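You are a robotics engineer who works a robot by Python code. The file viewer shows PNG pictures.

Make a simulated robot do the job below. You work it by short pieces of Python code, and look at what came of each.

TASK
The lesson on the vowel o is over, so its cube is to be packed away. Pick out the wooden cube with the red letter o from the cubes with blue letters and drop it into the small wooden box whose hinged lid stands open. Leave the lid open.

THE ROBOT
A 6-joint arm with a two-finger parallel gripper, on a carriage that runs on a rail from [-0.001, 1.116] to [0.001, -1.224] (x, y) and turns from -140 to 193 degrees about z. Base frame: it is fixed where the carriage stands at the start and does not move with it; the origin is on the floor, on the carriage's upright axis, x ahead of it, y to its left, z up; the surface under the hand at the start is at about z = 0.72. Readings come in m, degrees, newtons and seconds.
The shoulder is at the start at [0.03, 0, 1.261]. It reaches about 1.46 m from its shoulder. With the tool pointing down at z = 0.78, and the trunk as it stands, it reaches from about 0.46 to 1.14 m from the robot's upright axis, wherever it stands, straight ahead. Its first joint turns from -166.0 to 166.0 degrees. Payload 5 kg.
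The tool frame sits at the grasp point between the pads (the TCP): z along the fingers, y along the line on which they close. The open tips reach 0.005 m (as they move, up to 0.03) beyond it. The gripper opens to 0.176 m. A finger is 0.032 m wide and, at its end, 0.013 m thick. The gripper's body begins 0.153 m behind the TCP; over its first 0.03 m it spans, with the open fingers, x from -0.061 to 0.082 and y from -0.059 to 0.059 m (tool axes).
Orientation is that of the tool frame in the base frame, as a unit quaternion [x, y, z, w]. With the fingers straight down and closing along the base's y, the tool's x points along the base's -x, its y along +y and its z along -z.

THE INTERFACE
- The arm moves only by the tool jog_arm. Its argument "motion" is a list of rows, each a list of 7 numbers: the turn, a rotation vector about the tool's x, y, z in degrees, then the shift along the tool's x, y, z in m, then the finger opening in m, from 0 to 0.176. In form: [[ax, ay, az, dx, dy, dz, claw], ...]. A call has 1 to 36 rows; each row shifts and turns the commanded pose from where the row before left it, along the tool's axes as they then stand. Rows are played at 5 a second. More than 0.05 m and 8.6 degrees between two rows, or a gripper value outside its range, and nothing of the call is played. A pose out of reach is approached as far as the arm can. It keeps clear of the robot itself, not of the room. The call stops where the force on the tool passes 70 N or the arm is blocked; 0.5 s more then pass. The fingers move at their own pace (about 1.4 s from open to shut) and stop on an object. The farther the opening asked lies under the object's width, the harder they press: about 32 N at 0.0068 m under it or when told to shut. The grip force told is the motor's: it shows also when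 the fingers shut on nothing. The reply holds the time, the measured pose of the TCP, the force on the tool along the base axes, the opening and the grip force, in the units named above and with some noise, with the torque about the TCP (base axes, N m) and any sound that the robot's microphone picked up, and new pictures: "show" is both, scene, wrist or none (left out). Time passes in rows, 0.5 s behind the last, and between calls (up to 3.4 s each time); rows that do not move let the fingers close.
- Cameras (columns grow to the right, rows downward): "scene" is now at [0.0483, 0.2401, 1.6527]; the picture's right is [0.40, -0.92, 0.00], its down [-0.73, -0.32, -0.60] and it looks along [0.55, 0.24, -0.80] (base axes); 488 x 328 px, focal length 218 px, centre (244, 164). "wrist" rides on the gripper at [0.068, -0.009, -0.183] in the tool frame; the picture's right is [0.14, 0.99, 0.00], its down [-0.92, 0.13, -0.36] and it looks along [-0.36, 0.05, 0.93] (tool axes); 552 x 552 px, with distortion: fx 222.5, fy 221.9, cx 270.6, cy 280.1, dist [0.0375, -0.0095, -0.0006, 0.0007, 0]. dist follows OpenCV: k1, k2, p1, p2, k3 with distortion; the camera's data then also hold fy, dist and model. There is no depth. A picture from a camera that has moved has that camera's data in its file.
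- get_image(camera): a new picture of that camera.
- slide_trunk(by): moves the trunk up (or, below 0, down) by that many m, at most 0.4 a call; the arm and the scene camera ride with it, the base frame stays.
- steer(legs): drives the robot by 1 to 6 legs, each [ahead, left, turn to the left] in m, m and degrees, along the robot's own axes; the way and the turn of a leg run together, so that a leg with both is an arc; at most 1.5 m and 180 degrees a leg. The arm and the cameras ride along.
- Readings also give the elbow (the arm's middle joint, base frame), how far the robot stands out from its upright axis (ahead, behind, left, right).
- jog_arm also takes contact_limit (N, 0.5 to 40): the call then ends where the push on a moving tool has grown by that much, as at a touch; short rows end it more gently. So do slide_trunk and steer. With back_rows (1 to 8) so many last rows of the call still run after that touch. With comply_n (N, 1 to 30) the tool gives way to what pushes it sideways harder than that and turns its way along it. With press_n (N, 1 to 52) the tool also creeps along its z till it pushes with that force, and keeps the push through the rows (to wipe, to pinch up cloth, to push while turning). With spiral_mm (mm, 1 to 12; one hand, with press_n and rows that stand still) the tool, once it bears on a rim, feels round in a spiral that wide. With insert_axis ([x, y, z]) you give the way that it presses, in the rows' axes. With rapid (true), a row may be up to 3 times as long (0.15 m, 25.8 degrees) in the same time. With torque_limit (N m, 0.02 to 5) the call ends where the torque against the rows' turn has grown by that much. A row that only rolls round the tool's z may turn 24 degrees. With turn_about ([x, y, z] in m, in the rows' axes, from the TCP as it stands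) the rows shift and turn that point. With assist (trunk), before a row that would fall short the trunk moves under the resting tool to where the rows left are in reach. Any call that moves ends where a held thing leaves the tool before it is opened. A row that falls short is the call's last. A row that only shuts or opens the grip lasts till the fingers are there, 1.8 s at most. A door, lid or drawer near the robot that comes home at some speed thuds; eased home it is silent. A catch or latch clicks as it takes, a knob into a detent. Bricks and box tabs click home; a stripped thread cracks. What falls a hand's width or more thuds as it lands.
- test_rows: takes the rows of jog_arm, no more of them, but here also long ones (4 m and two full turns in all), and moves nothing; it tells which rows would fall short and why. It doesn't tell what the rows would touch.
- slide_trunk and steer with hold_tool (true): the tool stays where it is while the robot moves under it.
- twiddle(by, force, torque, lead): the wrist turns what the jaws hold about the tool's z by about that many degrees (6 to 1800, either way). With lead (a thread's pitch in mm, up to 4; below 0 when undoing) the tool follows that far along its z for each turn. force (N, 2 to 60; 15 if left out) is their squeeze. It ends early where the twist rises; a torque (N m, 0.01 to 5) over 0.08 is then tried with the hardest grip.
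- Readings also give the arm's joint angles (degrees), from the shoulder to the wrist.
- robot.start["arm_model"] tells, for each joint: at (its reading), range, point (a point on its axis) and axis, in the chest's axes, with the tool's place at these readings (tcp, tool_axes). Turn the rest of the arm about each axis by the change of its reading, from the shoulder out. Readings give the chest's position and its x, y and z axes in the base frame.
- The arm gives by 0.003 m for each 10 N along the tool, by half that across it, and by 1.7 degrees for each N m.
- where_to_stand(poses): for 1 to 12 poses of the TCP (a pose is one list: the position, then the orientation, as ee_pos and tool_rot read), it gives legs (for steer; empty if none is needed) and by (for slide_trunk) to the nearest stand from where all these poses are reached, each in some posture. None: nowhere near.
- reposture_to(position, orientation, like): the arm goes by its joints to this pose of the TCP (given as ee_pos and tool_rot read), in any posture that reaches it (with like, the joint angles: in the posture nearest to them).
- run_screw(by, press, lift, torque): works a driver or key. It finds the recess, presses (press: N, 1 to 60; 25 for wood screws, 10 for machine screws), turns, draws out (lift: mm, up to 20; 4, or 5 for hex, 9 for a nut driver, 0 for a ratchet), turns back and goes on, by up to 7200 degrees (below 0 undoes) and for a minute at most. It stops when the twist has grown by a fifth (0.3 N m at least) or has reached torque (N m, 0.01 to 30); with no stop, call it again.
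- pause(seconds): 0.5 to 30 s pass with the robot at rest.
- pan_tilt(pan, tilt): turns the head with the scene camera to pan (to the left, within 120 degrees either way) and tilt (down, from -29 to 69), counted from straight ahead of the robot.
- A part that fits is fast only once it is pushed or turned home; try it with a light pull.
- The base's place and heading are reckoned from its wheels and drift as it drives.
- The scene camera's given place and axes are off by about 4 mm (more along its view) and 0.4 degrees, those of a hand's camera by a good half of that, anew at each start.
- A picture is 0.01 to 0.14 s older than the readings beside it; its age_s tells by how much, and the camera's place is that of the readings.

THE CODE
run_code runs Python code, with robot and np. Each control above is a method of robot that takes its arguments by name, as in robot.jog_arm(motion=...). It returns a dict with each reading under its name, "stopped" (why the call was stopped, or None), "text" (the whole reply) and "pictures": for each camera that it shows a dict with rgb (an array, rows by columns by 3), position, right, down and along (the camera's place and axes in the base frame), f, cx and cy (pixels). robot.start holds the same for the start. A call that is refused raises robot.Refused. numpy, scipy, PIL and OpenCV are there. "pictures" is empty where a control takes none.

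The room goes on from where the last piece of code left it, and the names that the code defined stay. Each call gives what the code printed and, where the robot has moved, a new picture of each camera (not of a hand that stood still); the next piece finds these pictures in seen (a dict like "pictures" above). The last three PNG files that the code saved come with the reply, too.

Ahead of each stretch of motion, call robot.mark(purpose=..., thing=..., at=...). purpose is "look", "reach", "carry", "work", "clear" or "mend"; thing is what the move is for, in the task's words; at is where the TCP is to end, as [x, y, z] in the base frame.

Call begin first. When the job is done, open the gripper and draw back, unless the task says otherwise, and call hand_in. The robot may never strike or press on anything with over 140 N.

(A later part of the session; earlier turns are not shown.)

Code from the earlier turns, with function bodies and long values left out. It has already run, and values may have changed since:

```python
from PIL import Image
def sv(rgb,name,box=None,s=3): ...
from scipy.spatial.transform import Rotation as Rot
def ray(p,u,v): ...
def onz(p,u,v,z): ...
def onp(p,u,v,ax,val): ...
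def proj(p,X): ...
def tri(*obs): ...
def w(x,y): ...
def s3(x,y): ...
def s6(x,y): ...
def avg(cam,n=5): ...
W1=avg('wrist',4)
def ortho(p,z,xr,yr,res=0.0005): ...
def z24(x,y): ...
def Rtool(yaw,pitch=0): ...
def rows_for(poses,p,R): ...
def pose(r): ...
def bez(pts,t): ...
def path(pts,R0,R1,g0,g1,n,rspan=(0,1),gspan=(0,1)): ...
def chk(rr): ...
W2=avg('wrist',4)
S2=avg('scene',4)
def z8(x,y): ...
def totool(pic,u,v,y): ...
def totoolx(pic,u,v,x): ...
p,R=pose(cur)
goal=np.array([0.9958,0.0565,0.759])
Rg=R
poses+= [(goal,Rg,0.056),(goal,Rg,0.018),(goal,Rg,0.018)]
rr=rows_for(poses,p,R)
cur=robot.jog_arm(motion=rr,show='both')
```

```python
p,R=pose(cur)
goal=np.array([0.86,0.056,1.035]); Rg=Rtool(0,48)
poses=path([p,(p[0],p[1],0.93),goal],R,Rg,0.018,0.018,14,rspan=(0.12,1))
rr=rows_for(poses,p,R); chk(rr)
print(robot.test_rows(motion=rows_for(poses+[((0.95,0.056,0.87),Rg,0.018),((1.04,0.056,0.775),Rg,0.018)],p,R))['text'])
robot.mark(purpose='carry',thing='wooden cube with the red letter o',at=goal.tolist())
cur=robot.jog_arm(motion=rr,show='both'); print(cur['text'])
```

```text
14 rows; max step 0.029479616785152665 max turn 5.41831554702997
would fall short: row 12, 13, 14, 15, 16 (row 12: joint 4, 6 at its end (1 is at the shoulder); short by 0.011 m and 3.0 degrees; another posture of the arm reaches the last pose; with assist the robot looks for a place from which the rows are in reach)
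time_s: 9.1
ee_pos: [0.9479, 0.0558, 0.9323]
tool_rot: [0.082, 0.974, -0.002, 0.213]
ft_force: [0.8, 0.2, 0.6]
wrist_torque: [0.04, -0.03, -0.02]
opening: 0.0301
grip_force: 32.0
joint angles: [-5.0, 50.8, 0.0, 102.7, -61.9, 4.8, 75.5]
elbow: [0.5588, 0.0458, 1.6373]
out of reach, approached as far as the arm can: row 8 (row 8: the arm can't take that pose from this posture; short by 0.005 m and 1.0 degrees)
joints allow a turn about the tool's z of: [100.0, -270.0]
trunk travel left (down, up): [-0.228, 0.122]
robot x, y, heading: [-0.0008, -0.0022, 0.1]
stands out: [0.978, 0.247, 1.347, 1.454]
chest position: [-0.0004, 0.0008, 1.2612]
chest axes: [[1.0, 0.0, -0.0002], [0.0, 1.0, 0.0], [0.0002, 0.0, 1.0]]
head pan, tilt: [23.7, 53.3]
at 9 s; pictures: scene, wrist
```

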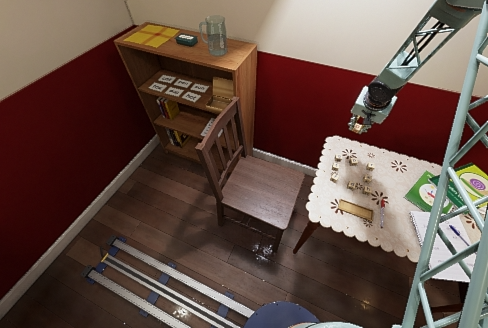

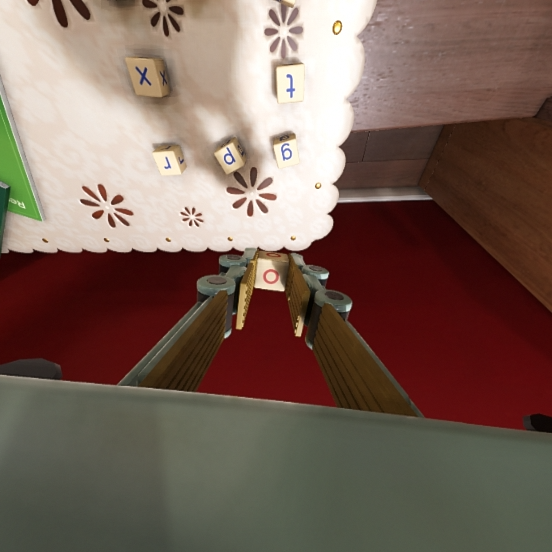

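```python
AM=robot.start['arm_model']
def fk(q,chest=None,links=False):
    chest=np.array(cur['chest position']) if chest is None else chest
    T=np.eye(4); pts=[]
    for i in range(7):
        ax=np.array(AM['axis'][i]); pt=np.array(AM['point'][i])
        pts.append((T@np.r_[pt,1])[:3]+chest)
        if np.linalg.norm(ax)<.5: continue
        Rm=Rot.from_rotvec(ax/np.linalg.norm(ax)*np.radians(q[i]-AM['at'][i])).as_matrix()
        M=np.eye(4);M[:3,:3]=Rm;M[:3,3]=pt-Rm@pt;T=T@M
    P=(T@np.r_[AM['tcp'],1])[:3]+chest; Q=Rot.from_matrix(T[:3,:3]@np.array(AM['tool_axes']).T)
    return (P,Q,pts) if links else (P,Q)
q0=np.array(cur['joint angles']); print(fk(q0)[0],fk(q0)[1].as_quat())
from scipy.optimize import least_squares
def ik(P,Q,seed):
    idx=[0,1,3,4,5,6]
    def f(x):
        q=np.zeros(7);q[idx]=x;a,b=fk(q);return np.r_[(a-P)*10,(b.inv()*Q).as_rotvec()]
    s=least_squares(f,np.array(seed,float)[idx]); q=np.zeros(7);q[idx]=s.x;return q,s.cost
for P,Q in [((0.86,0.056,1.035),Rtool(0,48)),((0.90,0.056,0.95),Rtool(0,48)),((0.96,0.056,0.86),Rtool(0,48)),((1.035,0.056,0.775),Rtool(0,48))]:
    print(P,ik(np.array(P),Q,[-5,30,0,120,0,-30,0]))
q1,_=ik(np.array((0.86,0.056,1.035)),Rtool(0,48),[-5,30,0,120,0,-30,0])
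for t in np.linspace(0,1,9):
    a,b=fk(q0+(q1-q0)*t); print(round(t,2),a,b.apply([0,0,1]),b.apply([0,1,0]))
```

```text
[0.9466 0.0564 0.9332] [ 0.0818  0.9737 -0.0015  0.2129]
(0.86, 0.056, 1.035) (array([ -5.4139,  41.8336,   0.    , 129.074 ,   6.3981, -38.9506,
        -1.366 ]), np.float64(4.1592982909759286e-22))
(0.9, 0.056, 0.95) (array([ -5.0682,  50.884 ,   0.    , 123.2306,   5.6103, -42.1354,
        -0.7809]), np.float64(6.059273391587034e-22))
(0.96, 0.056, 0.86) (array([ -4.6251,  60.2131,   0.    , 113.1531,   5.1949, -41.3857,
        -0.8145]), np.float64(7.93971322849659e-17))
(1.035, 0.056, 0.775) (array([ -4.1693,  69.1726,   0.    ,  99.4661,   5.185 , -36.6712,
        -1.381 ]), np.float64(1.9621569277903357e-24))
0.0 [0.9466 0.0564 0.9332] [ 0.4143 -0.0378 -0.9094] [0.1599 0.9866 0.0319]
0.12 [0.9243 0.083  0.9347] [ 0.4158  0.0462 -0.9083] [0.1067 0.9893 0.0992]
0.25 [0.9079 0.1044 0.9416] [ 0.4367  0.1147 -0.8923] [0.06   0.9859 0.1561]
0.38 [0.8966 0.1188 0.9526] [ 0.4744  0.1624 -0.8652] [0.0203 0.9806 0.1952]
0.5 [0.8891 0.1248 0.9666] [ 0.525   0.1852 -0.8307] [-0.011   0.9774  0.2109]
0.62 [0.8837 0.1216 0.9824] [ 0.5833  0.1804 -0.7919] [-0.0313  0.9793  0.2   ]
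0.75 [0.8784 0.1087 0.9994] [ 0.6434  0.1472 -0.7513] [-0.0376  0.9862  0.161 ]
0.88 [0.8712 0.0866 1.0169] [ 0.6987  0.0862 -0.7102] [-0.0275  0.9952  0.0938]
1.0 [0.86  0.056 1.035] [ 0.7431 -0.     -0.6691] [ 0.  1. -0.]
at 9 s; pictures: none, as the robot has not moved
```

```python
goal=np.array([0.86,0.12,1.035]); Rg=Rtool(0,48)
q1,c=ik(goal,Rg,[-10,40,0,125,10,-38,0]); print(q1,c)
pp=np.array([fk(q0+(q1-q0)*t)[0] for t in np.linspace(0,1,9)]); print(pp)
assert pp[:,2].min()>0.92 and pp[:,1].max()<0.25
robot.mark(purpose='carry',thing='wooden cube with the red letter o',at=goal.tolist())
cur=robot.reposture_to(position=goal.tolist(),orientation=Rg.as_quat().tolist(),like=q1.tolist()); print(cur['text'])
```

```text
[-11.5615  42.0804   0.     127.8847  13.9285 -38.2044  -3.2436] 4.3126128446274735e-19
[[0.9466 0.0564 0.9332]
 [0.9246 0.0947 0.935 ]
 [0.9084 0.1268 0.9424]
 [0.8972 0.1508 0.9539]
 [0.8898 0.1653 0.9682]
 [0.8845 0.1694 0.9841]
 [0.8791 0.163  1.0008]
 [0.8717 0.1462 1.0178]
 [0.86   0.12   1.035 ]]
Traceback (most recent call last):
  File "code12", line 7, in <module>
    cur=robot.reposture_to(position=goal.tolist(),orientation=Rg.as_quat().tolist(),like=q1.tolist()); print(cur['text'])
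Refused: it found no way there; nothing moved
at 9 s; pictures: scene, wrist
```

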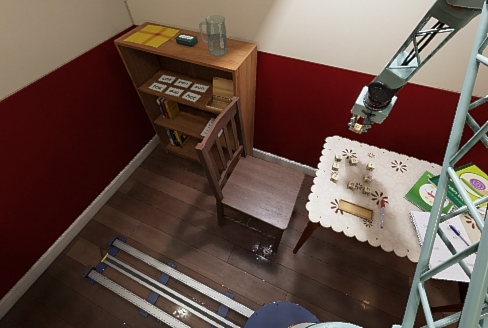

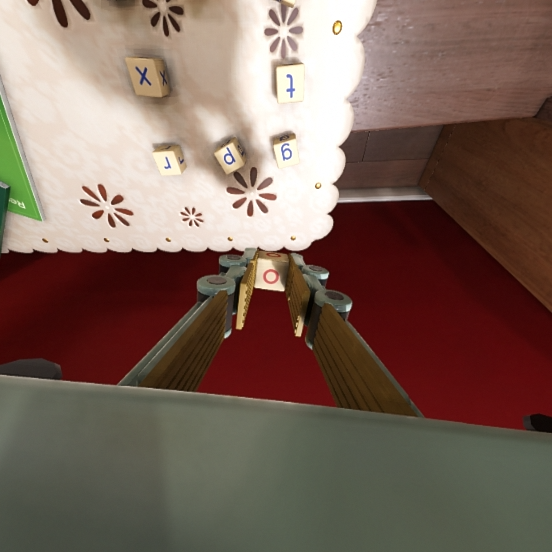

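```python
p,R=pose(cur)
def jposes(qs,g):
    a0,b0=fk(q0); out=[]
    for q in qs:
        a,b=fk(q); out.append((a+(p-a0),b,g))
    return out
for gy in (0.056,0.12,0.2):
    q1,c=ik(np.array([0.86,gy,1.035]),Rg,[-10,40,0,125,10,-38,0])
    for n in (10,16):
        ps=jposes([q0+(q1-q0)*t for t in np.linspace(0,1,n+1)[1:]],0.018)
        rr=rows_for(ps,p,R); chk(rr); print(gy,n,robot.test_rows(motion=rr)['text'])
print(robot.where_to_stand(poses=[[0.86,0.12,1.035,*Rg.as_quat()],[1.035,0.12,0.775,*Rg.as_quat()]])['text'])
```

```text
10 rows; max step 0.030485516849145557 max turn 5.4061555945461555
0.056 10 every row is in reach
16 rows; max step 0.019676657559653705 max turn 3.4557330891378535
0.056 16 every row is in reach
10 rows; max step 0.03600003158153953 max turn 5.512933859511039
0.12 10 every row is in reach
16 rows; max step 0.02304921996989091 max turn 3.526717226118946
0.12 16 every row is in reach
10 rows; max step 0.0454037339143064 max turn 5.557716845356667
0.2 10 every row is in reach
16 rows; max step 0.028935053581824917 max turn 3.5573741636585248
0.2 16 every row is in reach
legs: []
by: 0.0
at 9 s; pictures: scene, wrist
```

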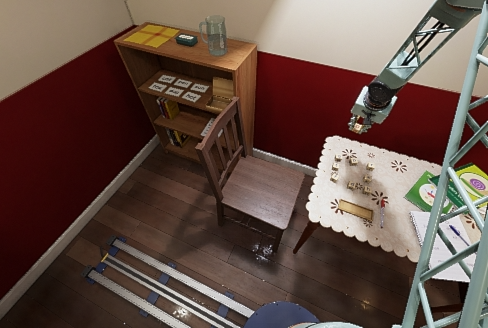

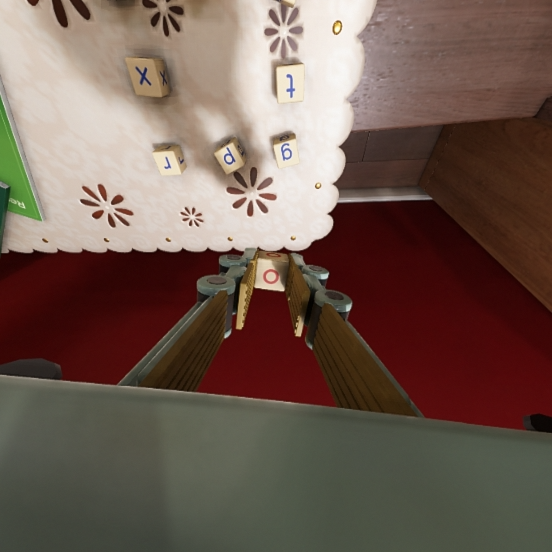

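```python
gy=0.18
q1,c=ik(np.array([0.86,gy,1.035]),Rg,[-10,40,0,125,10,-38,0])
us=np.linspace(0,1,13)[1:]; ss=0.5*us+0.5*(3*us**2-2*us**3)
ps=jposes([q0+(q1-q0)*t for t in ss],0.018)
rr=rows_for(ps,p,R); chk(rr); print(np.array([x[0] for x in ps]))
t=robot.test_rows(motion=rows_for(ps+[((0.95,gy,0.87),Rg,0.018),((1.04,gy,0.775),Rg,0.018)],p,R))['text']; print(t)
if t.startswith('every row'):
    robot.mark(purpose='carry',thing='wooden cube with the red letter o',at=ps[-1][0].tolist())
    cur=robot.jog_arm(motion=rr,show='both'); print(cur['text'])
```

```text
12 rows; max step 0.03107497028733602 max turn 3.9846706433011287
[[0.9386 0.0766 0.9325]
 [0.9276 0.1028 0.9345]
 [0.9167 0.1316 0.9391]
 [0.9071 0.1595 0.9467]
 [0.8994 0.1836 0.9571]
 [0.8936 0.2014 0.9693]
 [0.889  0.2116 0.9825]
 [0.8846 0.2138 0.9956]
 [0.8796 0.2094 1.0078]
 [0.8737 0.2004 1.0185]
 [0.8672 0.1895 1.0274]
 [0.8613 0.1794 1.0341]]
every row is in reach
time_s: 11.0
ee_pos: [0.792, 0.0942, 0.8667]
tool_rot: [0.034, 0.994, -0.027, 0.1]
ft_force: [-7.5, 0.8, -22.4]
wrist_torque: [-0.41, -2.28, 0.15]
opening: 0.0183
grip_force: 0.1
joint angles: [-9.9, 50.5, 0.0, 114.4, -53.9, 6.7, 66.8]
elbow: [0.5521, 0.0881, 1.6449]
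out of reach, approached as far as the arm can: row 2 (row 2: the arm can't take that pose from this posture; short by 0.005 m and 1.0 degrees)
joints allow a turn about the tool's z of: [110.0, -250.0]
trunk travel left (down, up): [-0.228, 0.122]
robot x, y, heading: [-0.0009, -0.0052, -0.4]
stands out: [0.828, 0.247, 1.349, 1.453]
chest position: [0.0137, 0.0014, 1.2627]
chest axes: [[0.9999, -0.0052, -0.0111], [0.0052, 1.0, -0.0016], [0.0111, 0.0016, 0.9999]]
head pan, tilt: [23.8, 53.3]
heard: thud, thud, thud, thud
stops so far: 1, the hardest at 110 N
stopped in row 3: the force on the tool passed its limit at 110 N (the readings are from after the stop); the commanded pose is now the measured one
at 11 s; hardest force stop 110 N; pictures: scene, wrist
```

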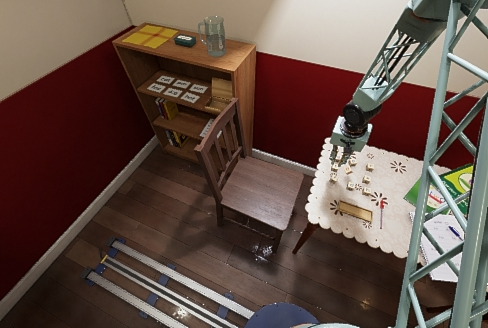

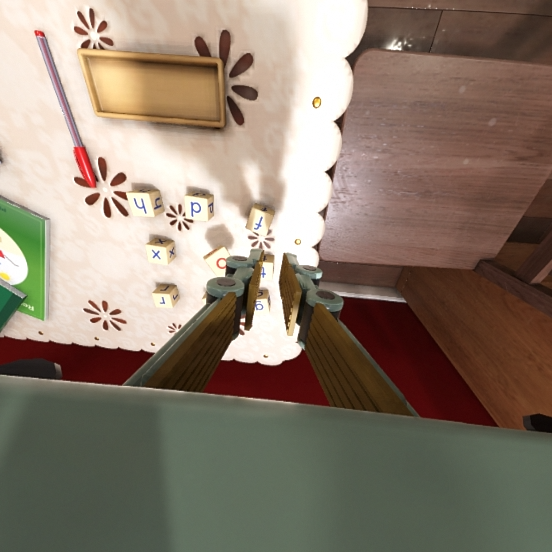

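```python
prev=cur
cur=robot.pause(seconds=1.0); print(cur['text'])
W3=avg('wrist',4); S3=avg('scene',4)
sv(W3['rgb'],'a.png',(110,150,350,380),4.5)
sv(S3['rgb'],'b.png',(290,70,430,240),6)
sv(S3['rgb'],'c.png',None,3)
```

```text
time_s: 12.6
ee_pos: [0.8973, 0.1034, 0.9474]
tool_rot: [0.047, 0.98, -0.001, 0.192]
ft_force: [-0.2, 0.7, -0.2]
mean force: [-0.3, -0.1, -0.05]
wrist_torque: [0.0, -0.03, -0.02]
opening: 0.0183
grip_force: 0.2
joint angles: [-8.8, 48.1, 0.0, 107.2, -55.3, 5.4, 68.5]
elbow: [0.5368, 0.0738, 1.6647]
trunk travel left (down, up): [-0.228, 0.122]
robot x, y, heading: [0.0031, 0.0003, -0.2]
stands out: [0.925, 0.247, 1.349, 1.452]
chest position: [0.0005, -0.0006, 1.2638]
chest axes: [[1.0, -0.0029, 0.0001], [0.0029, 1.0, 0.0], [-0.0001, 0.0, 1.0]]
head pan, tilt: [23.7, 53.3]
stops so far: 1, the hardest at 110 N
at 13 s; pictures: scene, wrist, a.png, b.png, c.png
```

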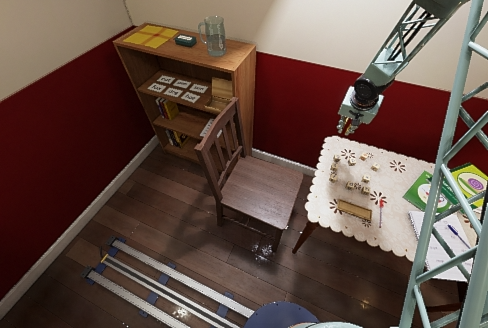

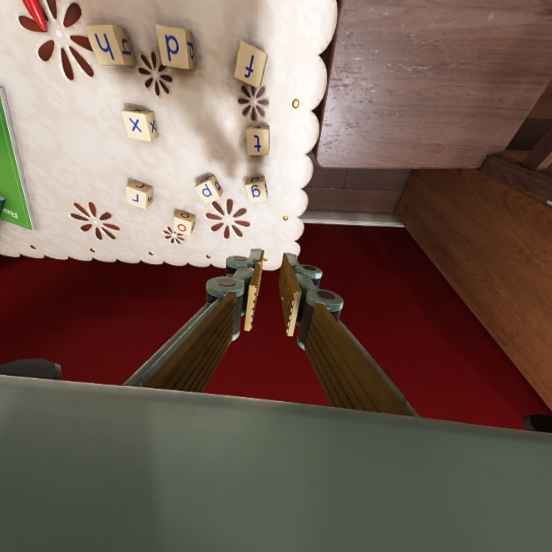

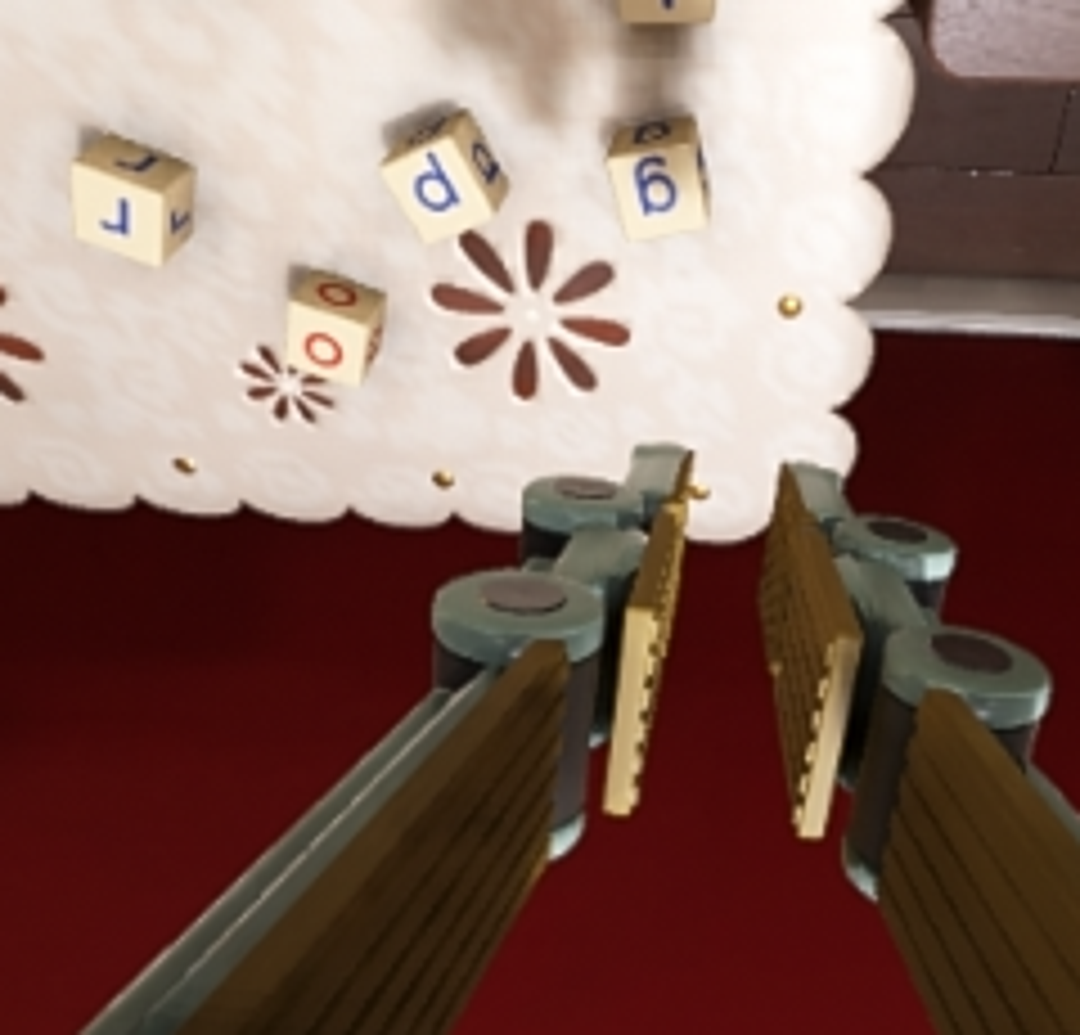

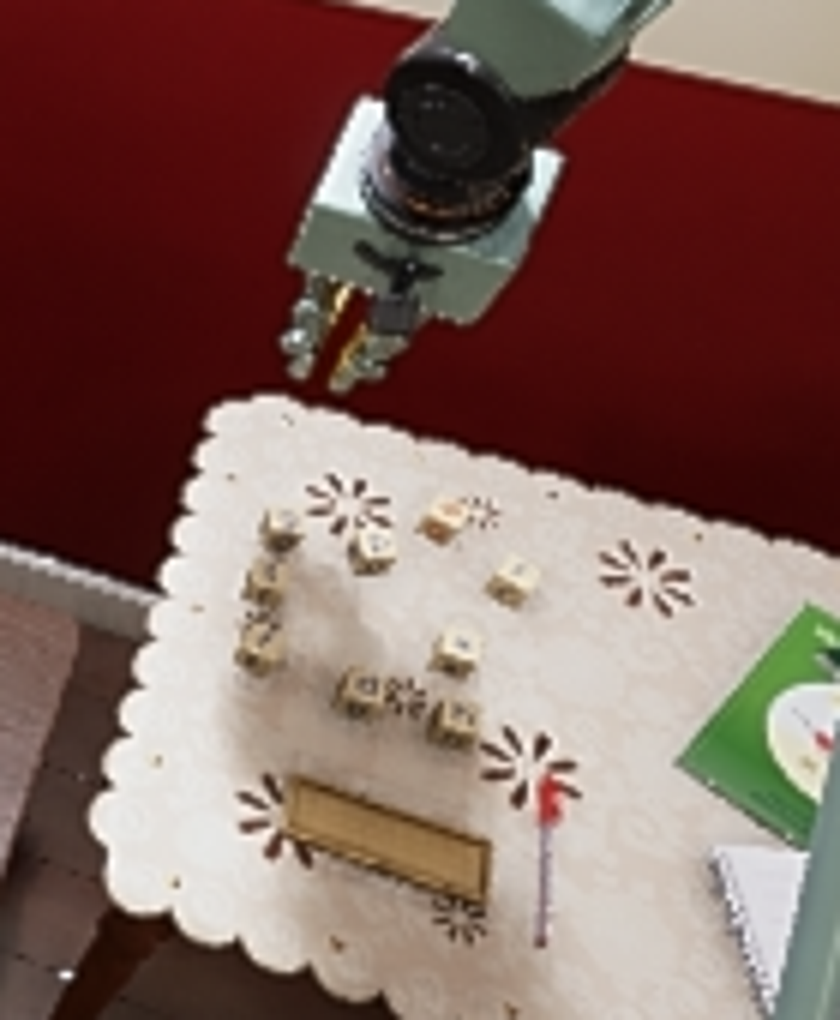

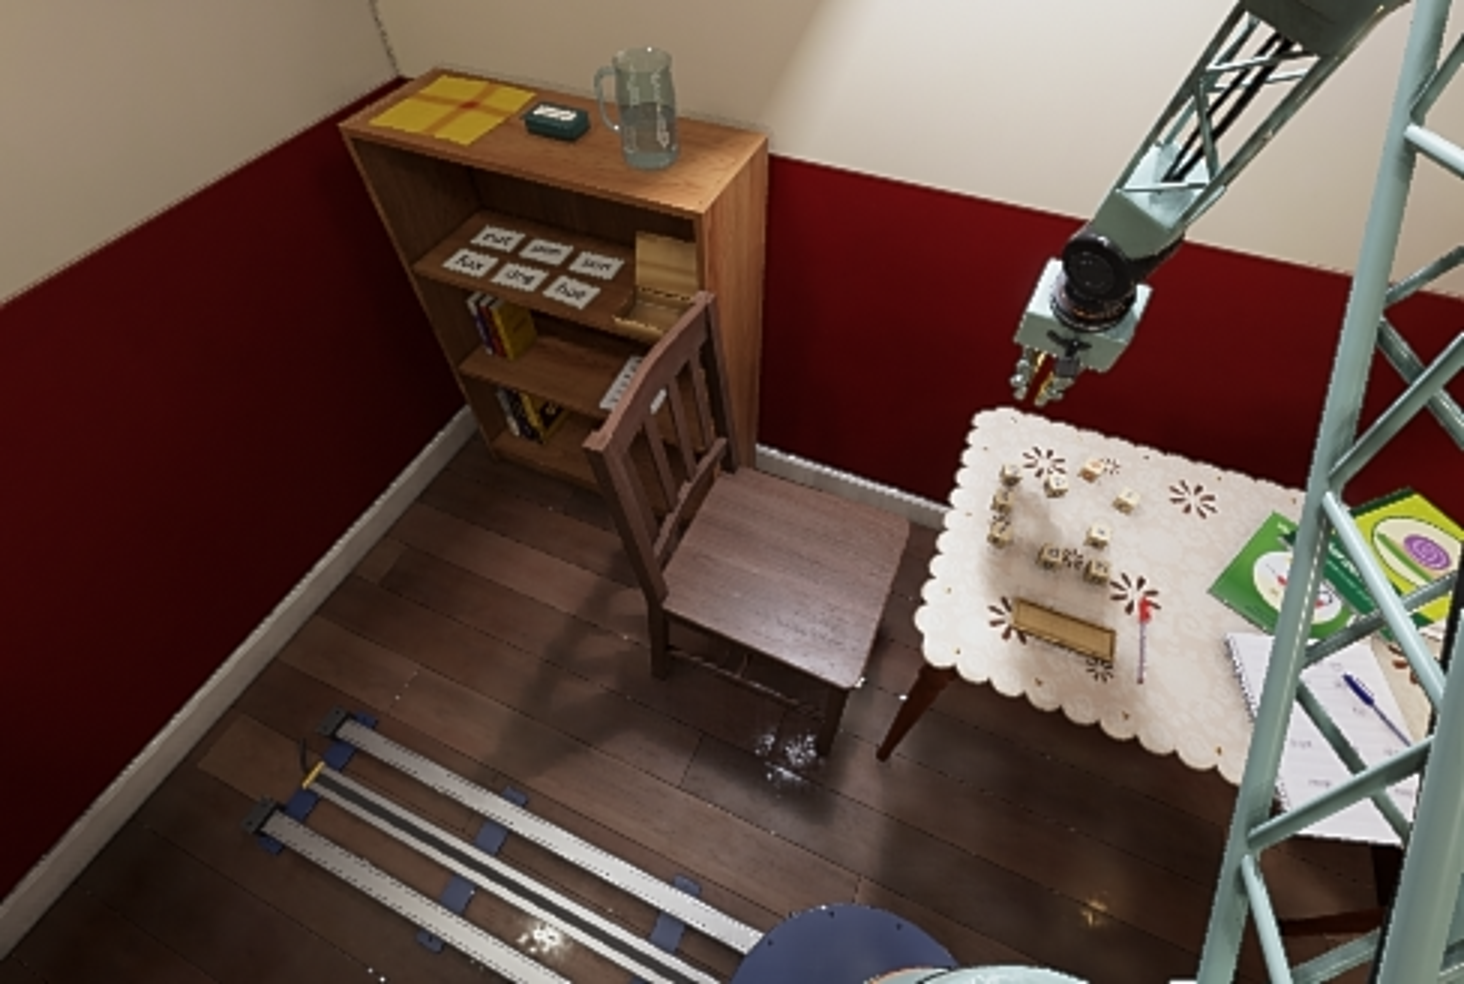

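```python
A=ortho(W2,0.7505,(0.70,1.08),(-0.17,0.15),0.0005); B=ortho(W3,0.7505,(0.70,1.08),(-0.17,0.15),0.0005)
Image.fromarray(np.hstack([A,B])).save('a.png')
def z45(x,y): return (110+x/4.5-.39,150+y/4.5-.39)
def face(pic,pts,z=0.7505):
    C=np.array([onz(pic,*q,z) for q in pts])
    return C.mean(0),[(round(float(np.linalg.norm(C[(i+1)%4]-C[i])),4),round(float(np.degrees(np.arctan2(*(C[(i+1)%4]-C[i])[1::-1]))),1)) for i in range(4)]
print('o',onz(W3,*z45(323,350),0.7505))
print('flower',onz(W3,*z45(531,316),0.7215))
sv(W3['rgb'],'b.png',(165,200,205,245),22)
```

```text
o [ 0.9715 -0.0571  0.7505]
flower [0.968  0.0185 0.7215]
at 13 s; pictures: a.png, b.png
```

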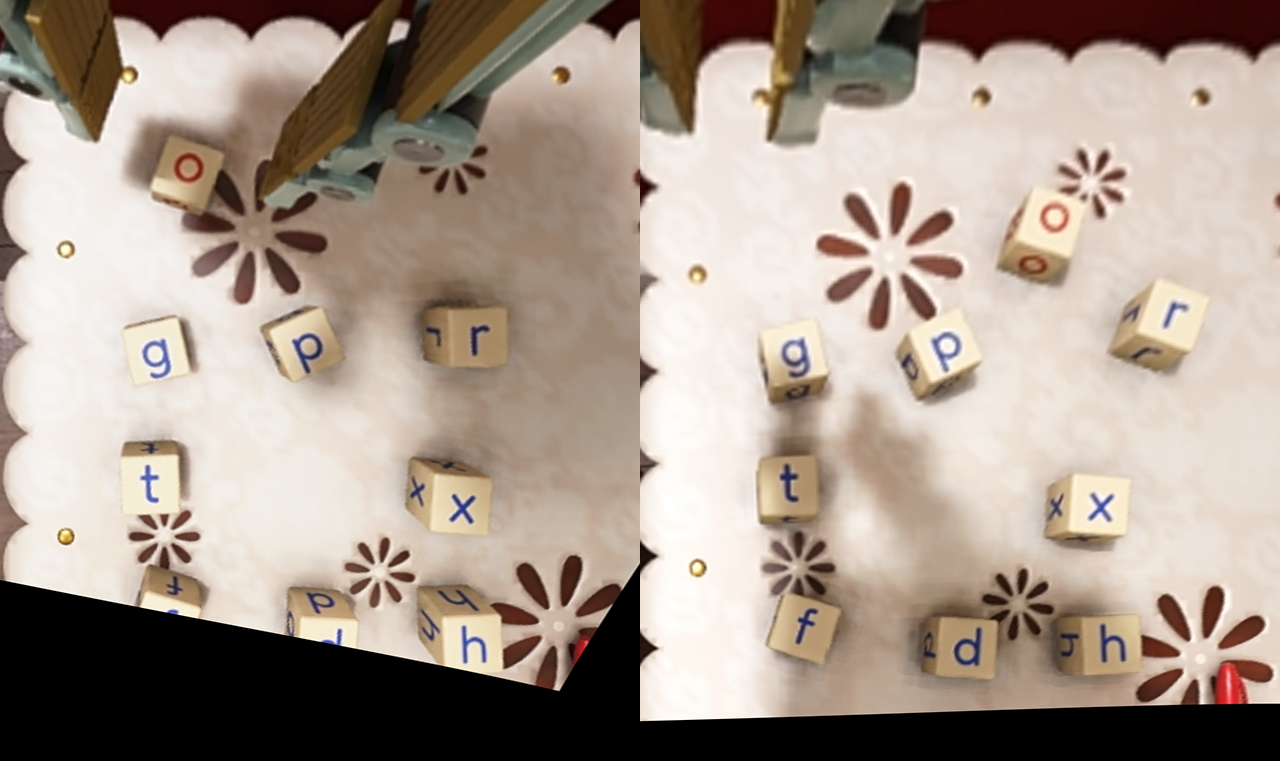

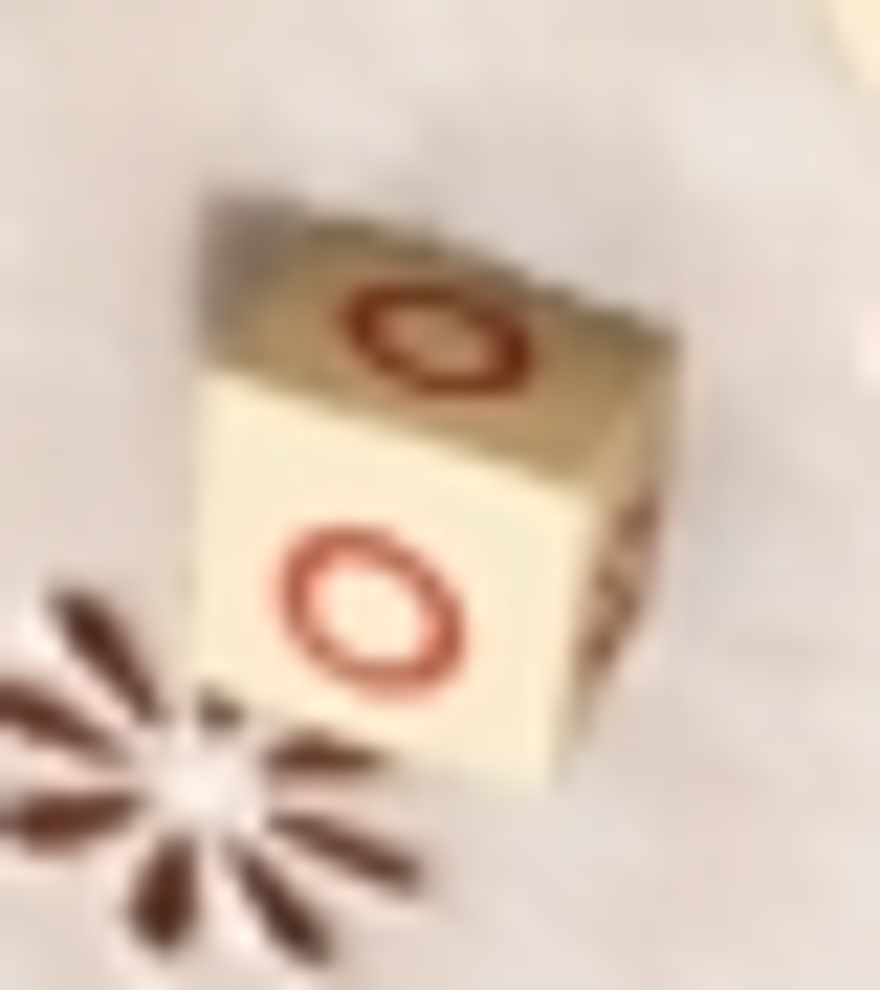

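```python
def z22(x,y): return (165+x/22-.48,200+y/22-.48)
print('o',face(W3,[z22(*q) for q in [(200,370),(592,490),(550,795),(180,675)]]))
print('r now',face(W3,[z45(*q) for q in [(72,167),(163,195),(160,268),(72,240)]]))
q0=np.array(cur['joint angles'])
G=np.array([0.9715,-0.057,0.85]); RG=Rtool(-18)
q1,c=ik(G,RG,[3,60,0,80,0,40,15]); print(q1,c)
for t in np.linspace(0,1,9):
    a,b=fk(q0+(q1-q0)*t); print(round(t,2),a,b.apply([0,0,1]))
print('placing postures')
for by in (0.25,0.35,0.45):
  for pitch in (35,40):
    for yaw in (-10,-18):
        out=[]
        for P in [(0.87,0.90,1.0),(1.035,0.86,0.775)]:
            q,c=ik(np.array(P)-[0,by,0],Rtool(yaw,pitch),[-30,60,0,80,-70,35,60]); out.append((np.round(q[[0,1,3,4,5,6]]),c<1e-8))
        print(by,pitch,yaw,out)
```

```text
o (array([ 0.9691, -0.0557,  0.7505]), [(0.0291, 73.4), (0.0294, -18.5), (0.0289, -108.8), (0.0283, 161.9)])
r now (array([ 0.9236, -0.1172,  0.7505]), [(0.0287, 74.4), (0.0292, -21.5), (0.0292, -107.4), (0.0284, 157.4)])
[ 3.4264 63.7327  0.     75.6801 -0.0031 40.5918 14.568 ] 2.1958949279586902e-21
0.0 [0.8975 0.1075 0.9469] [ 0.3749 -0.0202 -0.9269]
0.12 [0.9208 0.0703 0.9362] [ 0.355  -0.0829 -0.9312]
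0.25 [0.9374 0.0362 0.9245] [ 0.3187 -0.1311 -0.9387]
0.38 [0.9485 0.0066 0.9118] [ 0.27   -0.1615 -0.9492]
0.5 [ 0.9555 -0.0177  0.8985] [ 0.2135 -0.1714 -0.9618]
0.62 [ 0.96   -0.0361  0.885 ] [ 0.1538 -0.1598 -0.9751]
0.75 [ 0.9632 -0.0486  0.8719] [ 0.0956 -0.1265 -0.9874]
0.88 [ 0.9667 -0.0554  0.86  ] [ 0.0431 -0.0725 -0.9964]
1.0 [ 0.9715 -0.057   0.85  ] [ 0. -0. -1.]
placing postures
0.25 35 -10 [(array([-46.,  58.,  76., -53.,  37.,  97.]), np.True_), (array([-38.,  82.,  48., -48.,  35.,  85.]), np.True_)]
0.25 35 -18 [(array([-47.,  60.,  71., -49.,  44., 100.]), np.True_), (array([-39.,  84.,  41., -45.,  43.,  87.]), np.True_)]
0.25 40 -10 [(array([-48.,  58.,  78., -63.,  37., 108.]), np.True_), (array([-39.,  81.,  52., -60.,  34.,  97.]), np.True_)]
0.25 40 -18 [(array([-48.,  60.,  73., -57.,  44., 108.]), np.True_), (array([-40.,  84.,  44., -54.,  42.,  97.]), np.True_)]
0.35 35 -10 [(array([-42.,  53.,  88., -63.,  30., 106.]), np.True_), (array([-34.,  76.,  63., -61.,  27.,  97.]), np.True_)]
0.35 35 -18 [(array([-43.,  55.,  85., -57.,  36., 107.]), np.True_), (array([-35.,  78.,  59., -56.,  34.,  98.]), np.True_)]
0.35 40 -10 [(array([-43.,  54.,  91., -76.,  32., 119.]), np.True_), (array([-35.,  76.,  66., -77.,  28., 112.]), np.True_)]
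0.35 40 -18 [(array([-44.,  55.,  87., -67.,  38., 117.]), np.True_), (array([-36.,  78.,  61., -67.,  34., 110.]), np.True_)]
0.45 35 -10 [(array([-37.,  50.,  98., -77.,  25., 116.]), np.True_), (array([-29.,  73.,  74., -78.,  21., 110.]), np.True_)]
0.45 35 -18 [(array([-38.,  51.,  95., -68.,  31., 115.]), np.True_), (array([-30.,  74.,  71., -69.,  27., 108.]), np.True_)]
0.45 40 -10 [(array([-38.,  50., 101., -91.,  28., 131.]), np.True_), (array([-29.,  73.,  77., -96.,  24., 128.]), np.True_)]
0.45 40 -18 [(array([-39.,  51.,  97., -79.,  33., 127.]), np.True_), (array([-31.,  74.,  73., -82.,  29., 122.]), np.True_)]
at 13 s; pictures: none, as the robot has not moved
```

```python
G=np.array([0.9695,-0.056,0.85]); RG=Rtool(-18)
q1,c=ik(G,RG,[3,60,0,80,0,40,15])
robot.mark(purpose='mend',thing='wooden cube with the red letter o',at=G.tolist())
try:
    cur=robot.reposture_to(position=G.tolist(),orientation=RG.as_quat().tolist(),like=q1.tolist()); print(cur['text'])
except robot.Refused as e: print('refused',e)
```

```text
time_s: 15.2
ee_pos: [0.9696, -0.0542, 0.8498]
tool_rot: [0.157, 0.988, 0.001, -0.001]
ft_force: [0.9, -0.4, 0.2]
wrist_torque: [0.05, -0.01, -0.01]
opening: 0.0183
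grip_force: 0.0
joint angles: [3.1, 63.6, 0.0, 76.0, 0.2, 40.5, 14.6]
elbow: [0.6323, -0.0368, 1.5136]
trunk travel left (down, up): [-0.228, 0.122]
robot x, y, heading: [0.0031, 0.0002, -0.2]
stands out: [1.033, 0.247, 1.349, 1.452]
chest position: [0.0008, -0.0008, 1.2638]
chest axes: [[1.0, -0.003, -0.0002], [0.003, 1.0, 0.0001], [0.0002, -0.0001, 1.0]]
head pan, tilt: [23.7, 53.3]
stops so far: 1, the hardest at 110 N
at 15 s; pictures: scene, wrist
```

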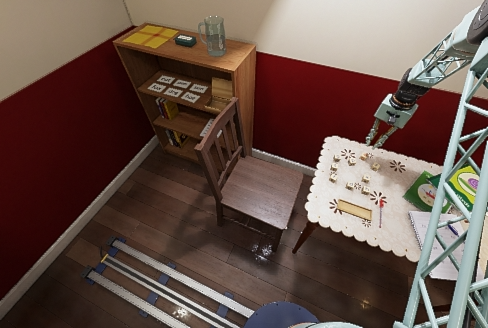

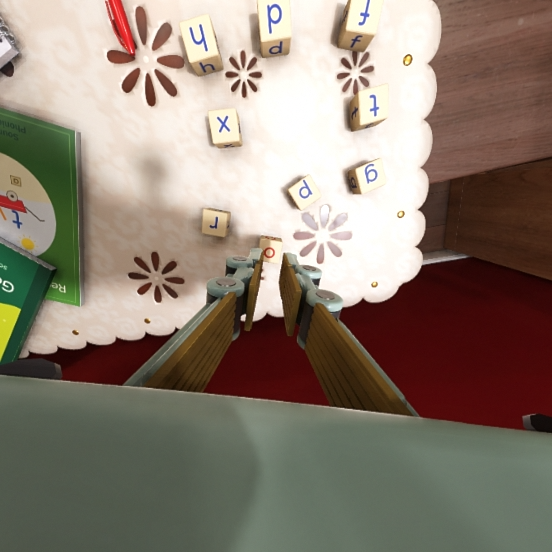

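```python
W4=avg('wrist',4)
sv(W4['rgb'],'a.png',(190,165,330,285),8)
def fitsq(pic,c0,z=0.7505):
    pass
A=ortho(W2,0.7505,(0.87,1.01),(-0.16,0.04),0.00033); B=ortho(W4,0.7505,(0.87,1.01),(-0.16,0.04),0.00033)
Image.fromarray(np.vstack([A,B])).save('b.png')
```

```text
at 15 s; pictures: a.png, b.png
```

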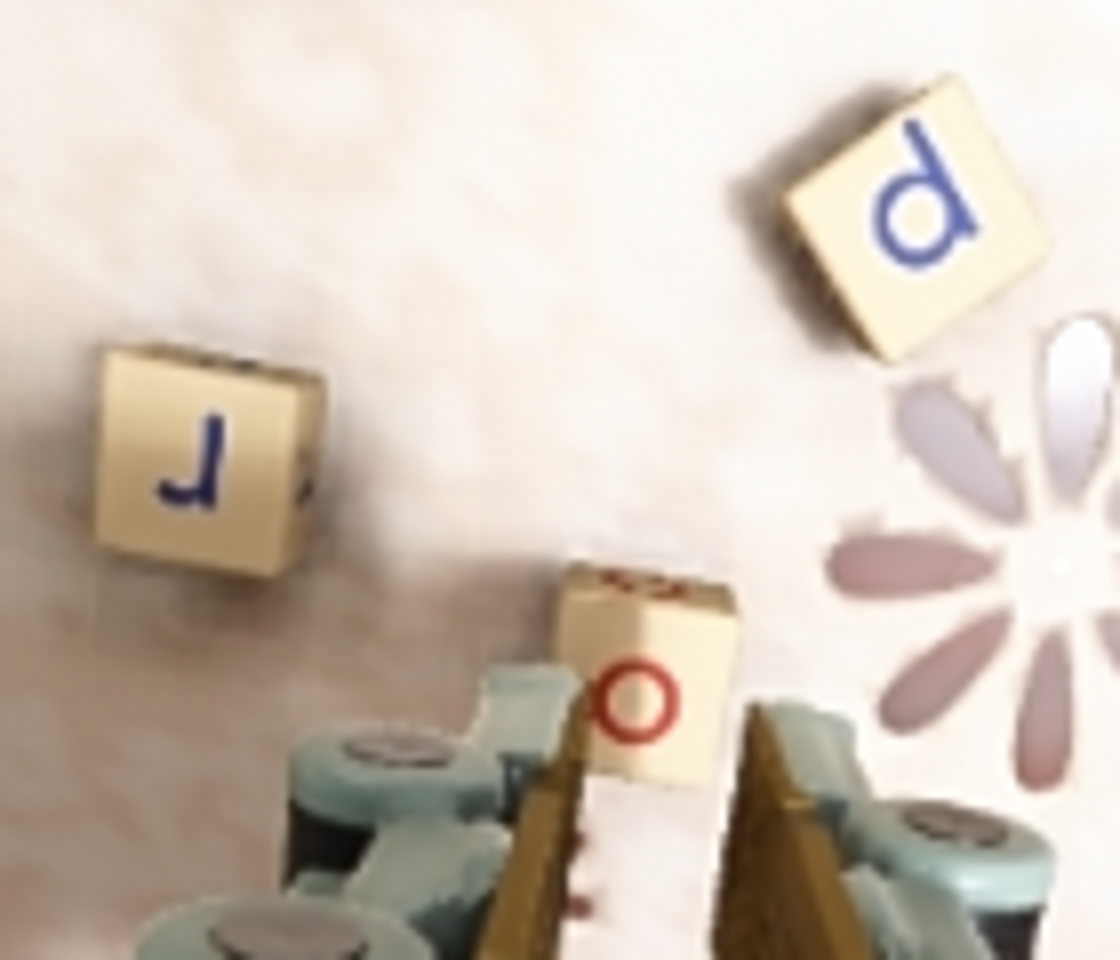

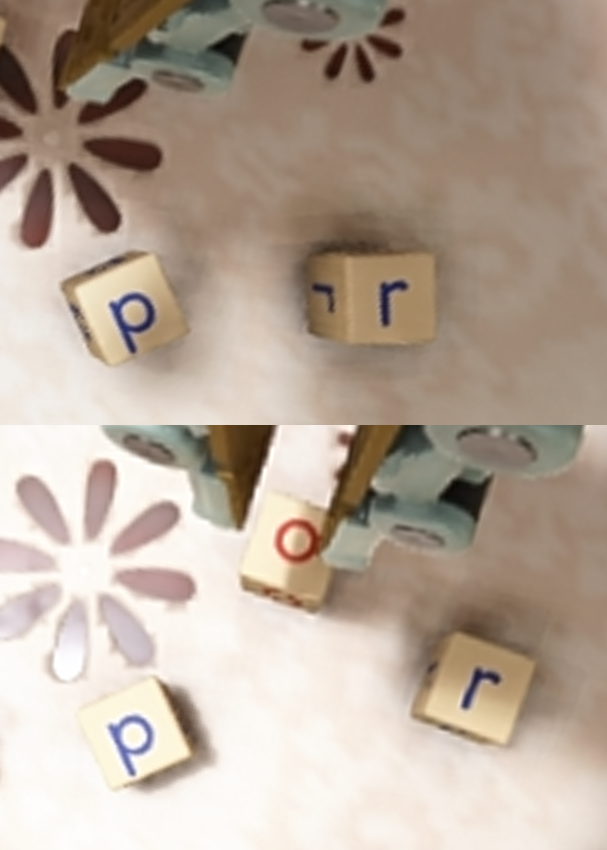

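```python
def z8b(x,y): return (190+x/8-.44,165+y/8-.44)
print(face(W4,[z8b(*q) for q in [(560,590),(738,613),(712,790),(537,768)]]), onz(W4,*z8b(635,701),0.7505))
c=face(W4,[z8b(*q) for q in [(560,590),(738,613),(712,790),(537,768)]])[0]
p,R=pose(cur)
goal=np.array([c[0]+0.0005,c[1],0.758]); print(goal)
assert np.linalg.norm(goal[:2]-[0.9695,-0.056])<0.006
poses=path([p,(goal[0],goal[1],0.81),goal],R,R,0.056,0.056,9)
poses+= [(goal,R,0.056),(goal,R,0.018),(goal,R,0.018)]
rr=rows_for(poses,p,R); chk(rr)
t=robot.test_rows(motion=rr)['text']; print(t)
if t.startswith('every row'):
    robot.mark(purpose='mend',thing='wooden cube with the red letter o',at=goal.tolist())
    cur=robot.jog_arm(motion=rr,show='both'); print(cur['text'])
    sv(cur['pictures']['wrist']['rgb'],'a.png',(160,160,380,370),5)
```

```text
(array([ 0.9703, -0.0573,  0.7505]), [(0.0286, 72.5), (0.0297, -17.3), (0.0292, -107.6), (0.0297, 161.5)]) [ 0.9717 -0.0578  0.7505]
[ 0.9708 -0.0573  0.758 ]
12 rows; max step 0.013234248095858015 max turn 0.0
every row is in reach
time_s: 18.5
ee_pos: [0.9706, -0.0596, 0.7573]
tool_rot: [0.157, 0.988, 0.001, -0.002]
ft_force: [1.2, -0.8, 0.3]
mean force: [0.01, 0.16, -0.02]
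wrist_torque: [-0.01, 0.01, 0.0]
opening: 0.03
grip_force: 31.0
joint angles: [3.4, 70.3, 0.0, 73.1, 0.2, 36.9, 14.3]
elbow: [0.6536, -0.0421, 1.4402]
joints allow a turn about the tool's z of: [150.0, -180.0]
trunk travel left (down, up): [-0.228, 0.122]
robot x, y, heading: [0.0031, 0.0003, -0.2]
stands out: [1.034, 0.247, 1.349, 1.452]
chest position: [0.0006, -0.0006, 1.2638]
chest axes: [[1.0, -0.0029, 0.0], [0.0029, 1.0, 0.0], [0.0, 0.0, 1.0]]
head pan, tilt: [23.7, 53.3]
stops so far: 1, the hardest at 110 N
at 19 s; pictures: scene, wrist, a.png
```

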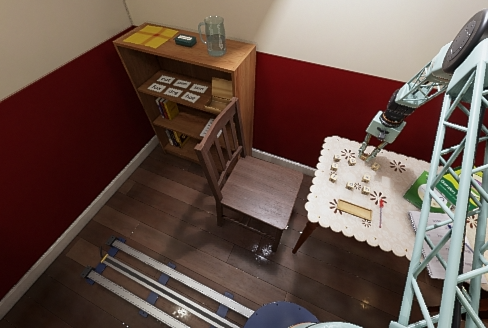

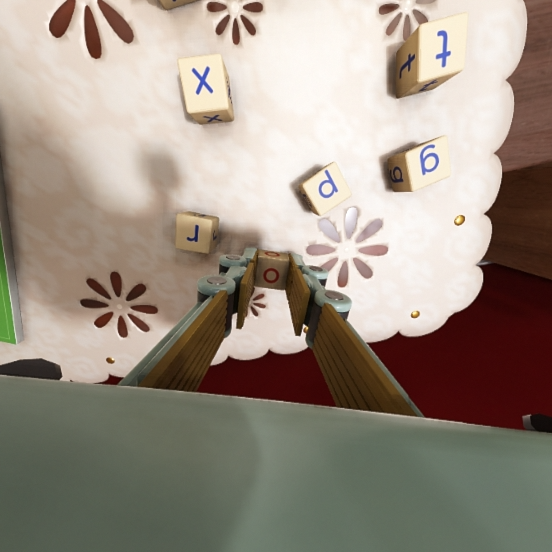

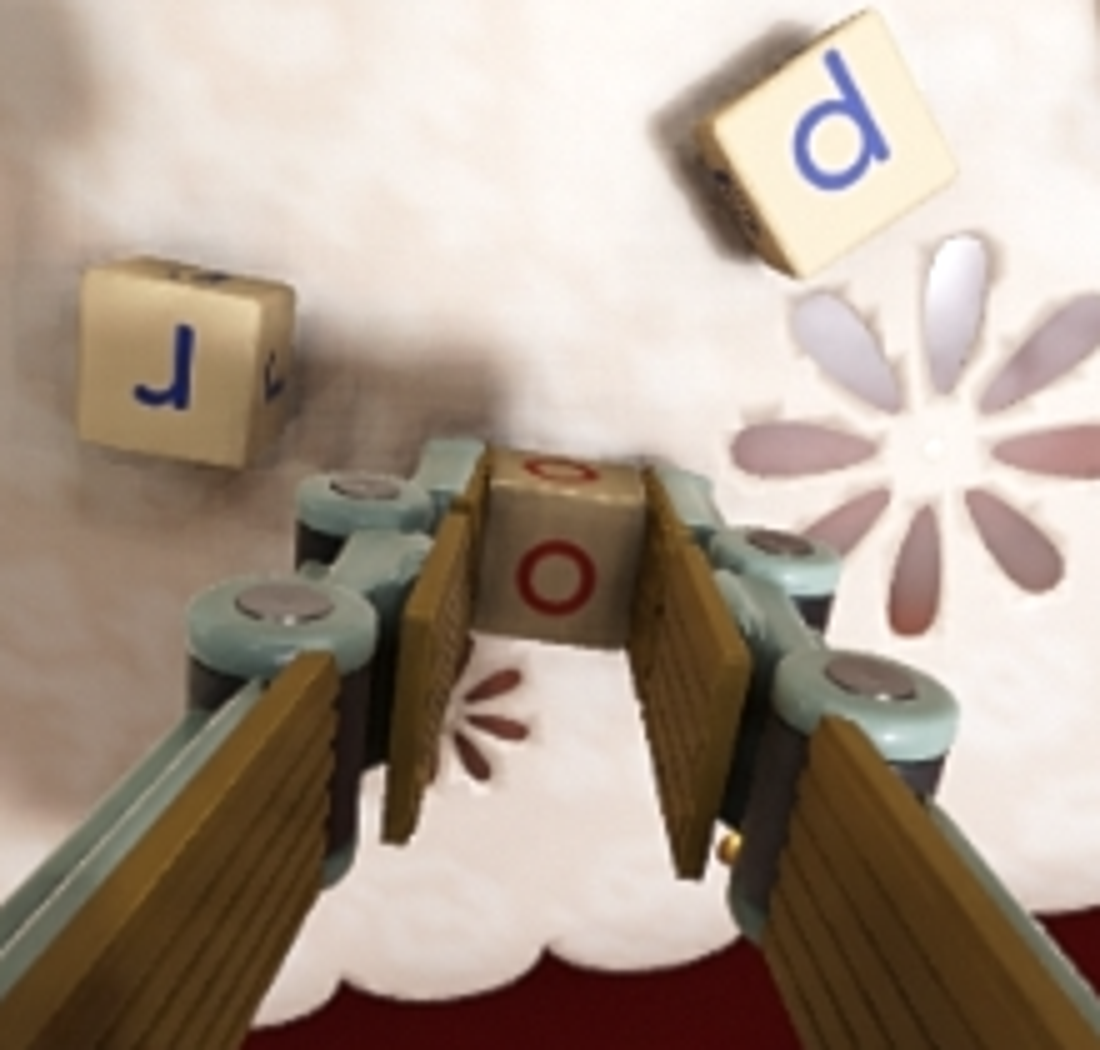

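```python
def jtrack(poses,q,base=np.zeros(3)):
    out=[]
    for P,Q,g in poses:
        q,c=ik(np.array(P)-base,Q,q); assert c<1e-8; out.append(q)
    return np.array(out)
p,R=pose(cur)
goal=np.array([0.87,0.57,1.04]); Rg=Rtool(-18,38)
poses=path([p,(p[0],p[1],0.98),(0.92,0.15,1.04),goal],R,Rg,0.018,0.018,26,rspan=(0.4,1))
J=jtrack(poses,np.array(cur['joint angles']))
np.set_printoptions(precision=3,suppress=True,linewidth=150)
print(np.hstack([np.array([x[0] for x in poses]),np.round(J)]))
rr=rows_for(poses,p,R); chk(rr)
t=robot.test_rows(motion=rr)['text']; print(t)
print(np.abs(np.diff(J,axis=0)).max(0))
```

```text
[[  0.971  -0.059   0.771   4.     69.      0.     74.      0.     37.     14.   ]
 [  0.97   -0.058   0.789   4.     68.      0.     74.      0.     38.     14.   ]
 [  0.97   -0.055   0.81    3.     66.      0.     75.      0.     39.     15.   ]
 [  0.968  -0.05    0.834   3.     65.      0.     76.      0.     40.     15.   ]
 [  0.966  -0.04    0.86    2.     63.      0.     77.      0.     41.     15.   ]
 [  0.963  -0.026   0.886   2.     61.      0.     78.      0.     42.     16.   ]
 [  0.959  -0.007   0.912   0.     59.      0.     79.      0.     43.     17.   ]
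 [  0.954   0.017   0.935  -1.     57.      0.     80.      0.     44.     19.   ]
 [  0.949   0.046   0.956  -3.     55.      0.     80.      0.     44.     21.   ]
 [  0.943   0.078   0.973  -5.     54.      0.     81.      0.     45.     23.   ]
 [  0.936   0.112   0.988  -7.     53.      0.     81.      0.     46.     25.   ]
 [  0.93    0.149   1.    -10.     51.      0.     84.     -2.     42.     29.   ]
 [  0.924   0.186   1.009 -13.     50.      0.     87.     -5.     38.     35.   ]
 [  0.918   0.223   1.017 -16.     49.      0.     89.     -9.     35.     41.   ]
 [  0.912   0.261   1.023 -19.     48.      0.     90.    -14.     33.     48.   ]
 [  0.906   0.298   1.028 -22.     47.      0.     91.    -20.     31.     56.   ]
 [  0.901   0.335   1.031 -26.     47.      0.     91.    -26.     30.     65.   ]
 [  0.896   0.37    1.034 -29.     48.      0.     91.    -32.     30.     73.   ]
 [  0.891   0.404   1.036 -31.     48.      0.     91.    -38.     30.     81.   ]
 [  0.887   0.436   1.038 -34.     49.      0.     90.    -43.     31.     88.   ]
 [  0.883   0.466   1.039 -37.     49.      0.     89.    -48.     33.     94.   ]
 [  0.879   0.493   1.039 -39.     50.      0.     88.    -51.     34.     98.   ]
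 [  0.876   0.517   1.04  -41.     51.      0.     87.    -54.     36.    102.   ]
 [  0.874   0.538   1.04  -42.     52.      0.     85.    -56.     37.    105.   ]
 [  0.872   0.556   1.04  -44.     53.      0.     84.    -58.     39.    107.   ]
 [  0.87    0.57    1.04  -45.     53.      0.     83.    -59.     40.    108.   ]]
26 rows; max step 0.03894285183539104 max turn 3.1826738326053654
every row is in reach
[3.195 1.968 0.    2.905 6.372 3.793 8.489]
at 19 s; pictures: scene, wrist
```

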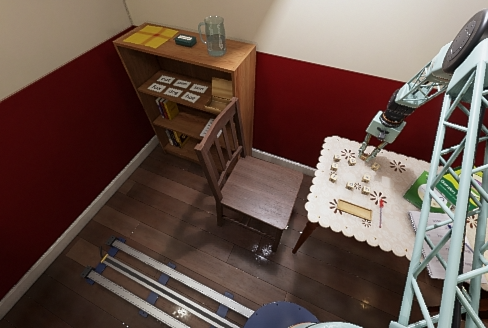

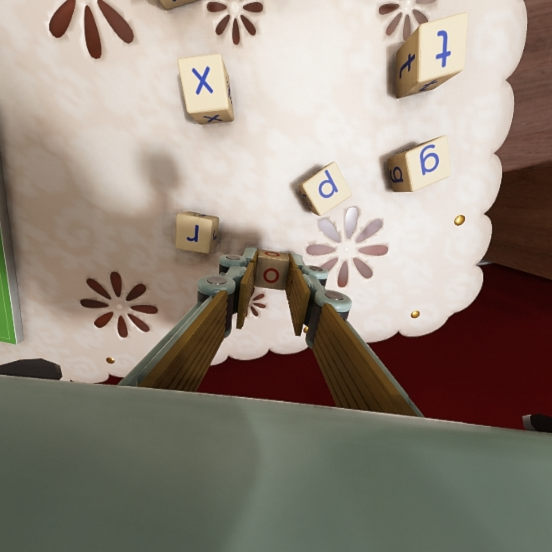

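```python
assert t.startswith('every row') and J[:,5].min()>28
robot.mark(purpose='carry',thing='wooden cube with the red letter o',at=goal.tolist())
cur=robot.jog_arm(motion=rr,show='both'); print(cur['text'])
```

```text
time_s: 24.2
ee_pos: [0.8679, 0.572, 1.0396]
tool_rot: [0.146, 0.934, -0.049, 0.324]
ft_force: [0.0, 0.0, -0.2]
wrist_torque: [-0.04, 0.02, -0.02]
opening: 0.03
grip_force: 31.9
joint angles: [-44.9, 53.6, 0.0, 83.5, -59.3, 39.5, 108.8]
elbow: [0.4199, 0.3851, 1.6136]
joints allow a turn about the tool's z of: [60.0, -280.0]
trunk travel left (down, up): [-0.228, 0.122]
robot x, y, heading: [0.0031, 0.0002, -0.2]
stands out: [0.903, 0.247, 1.349, 1.452]
chest position: [0.0006, -0.0008, 1.2638]
chest axes: [[1.0, -0.003, 0.0], [0.003, 1.0, 0.0001], [0.0, -0.0001, 1.0]]
head pan, tilt: [23.7, 53.3]
stops so far: 1, the hardest at 110 N
at 24 s; pictures: scene, wrist
```

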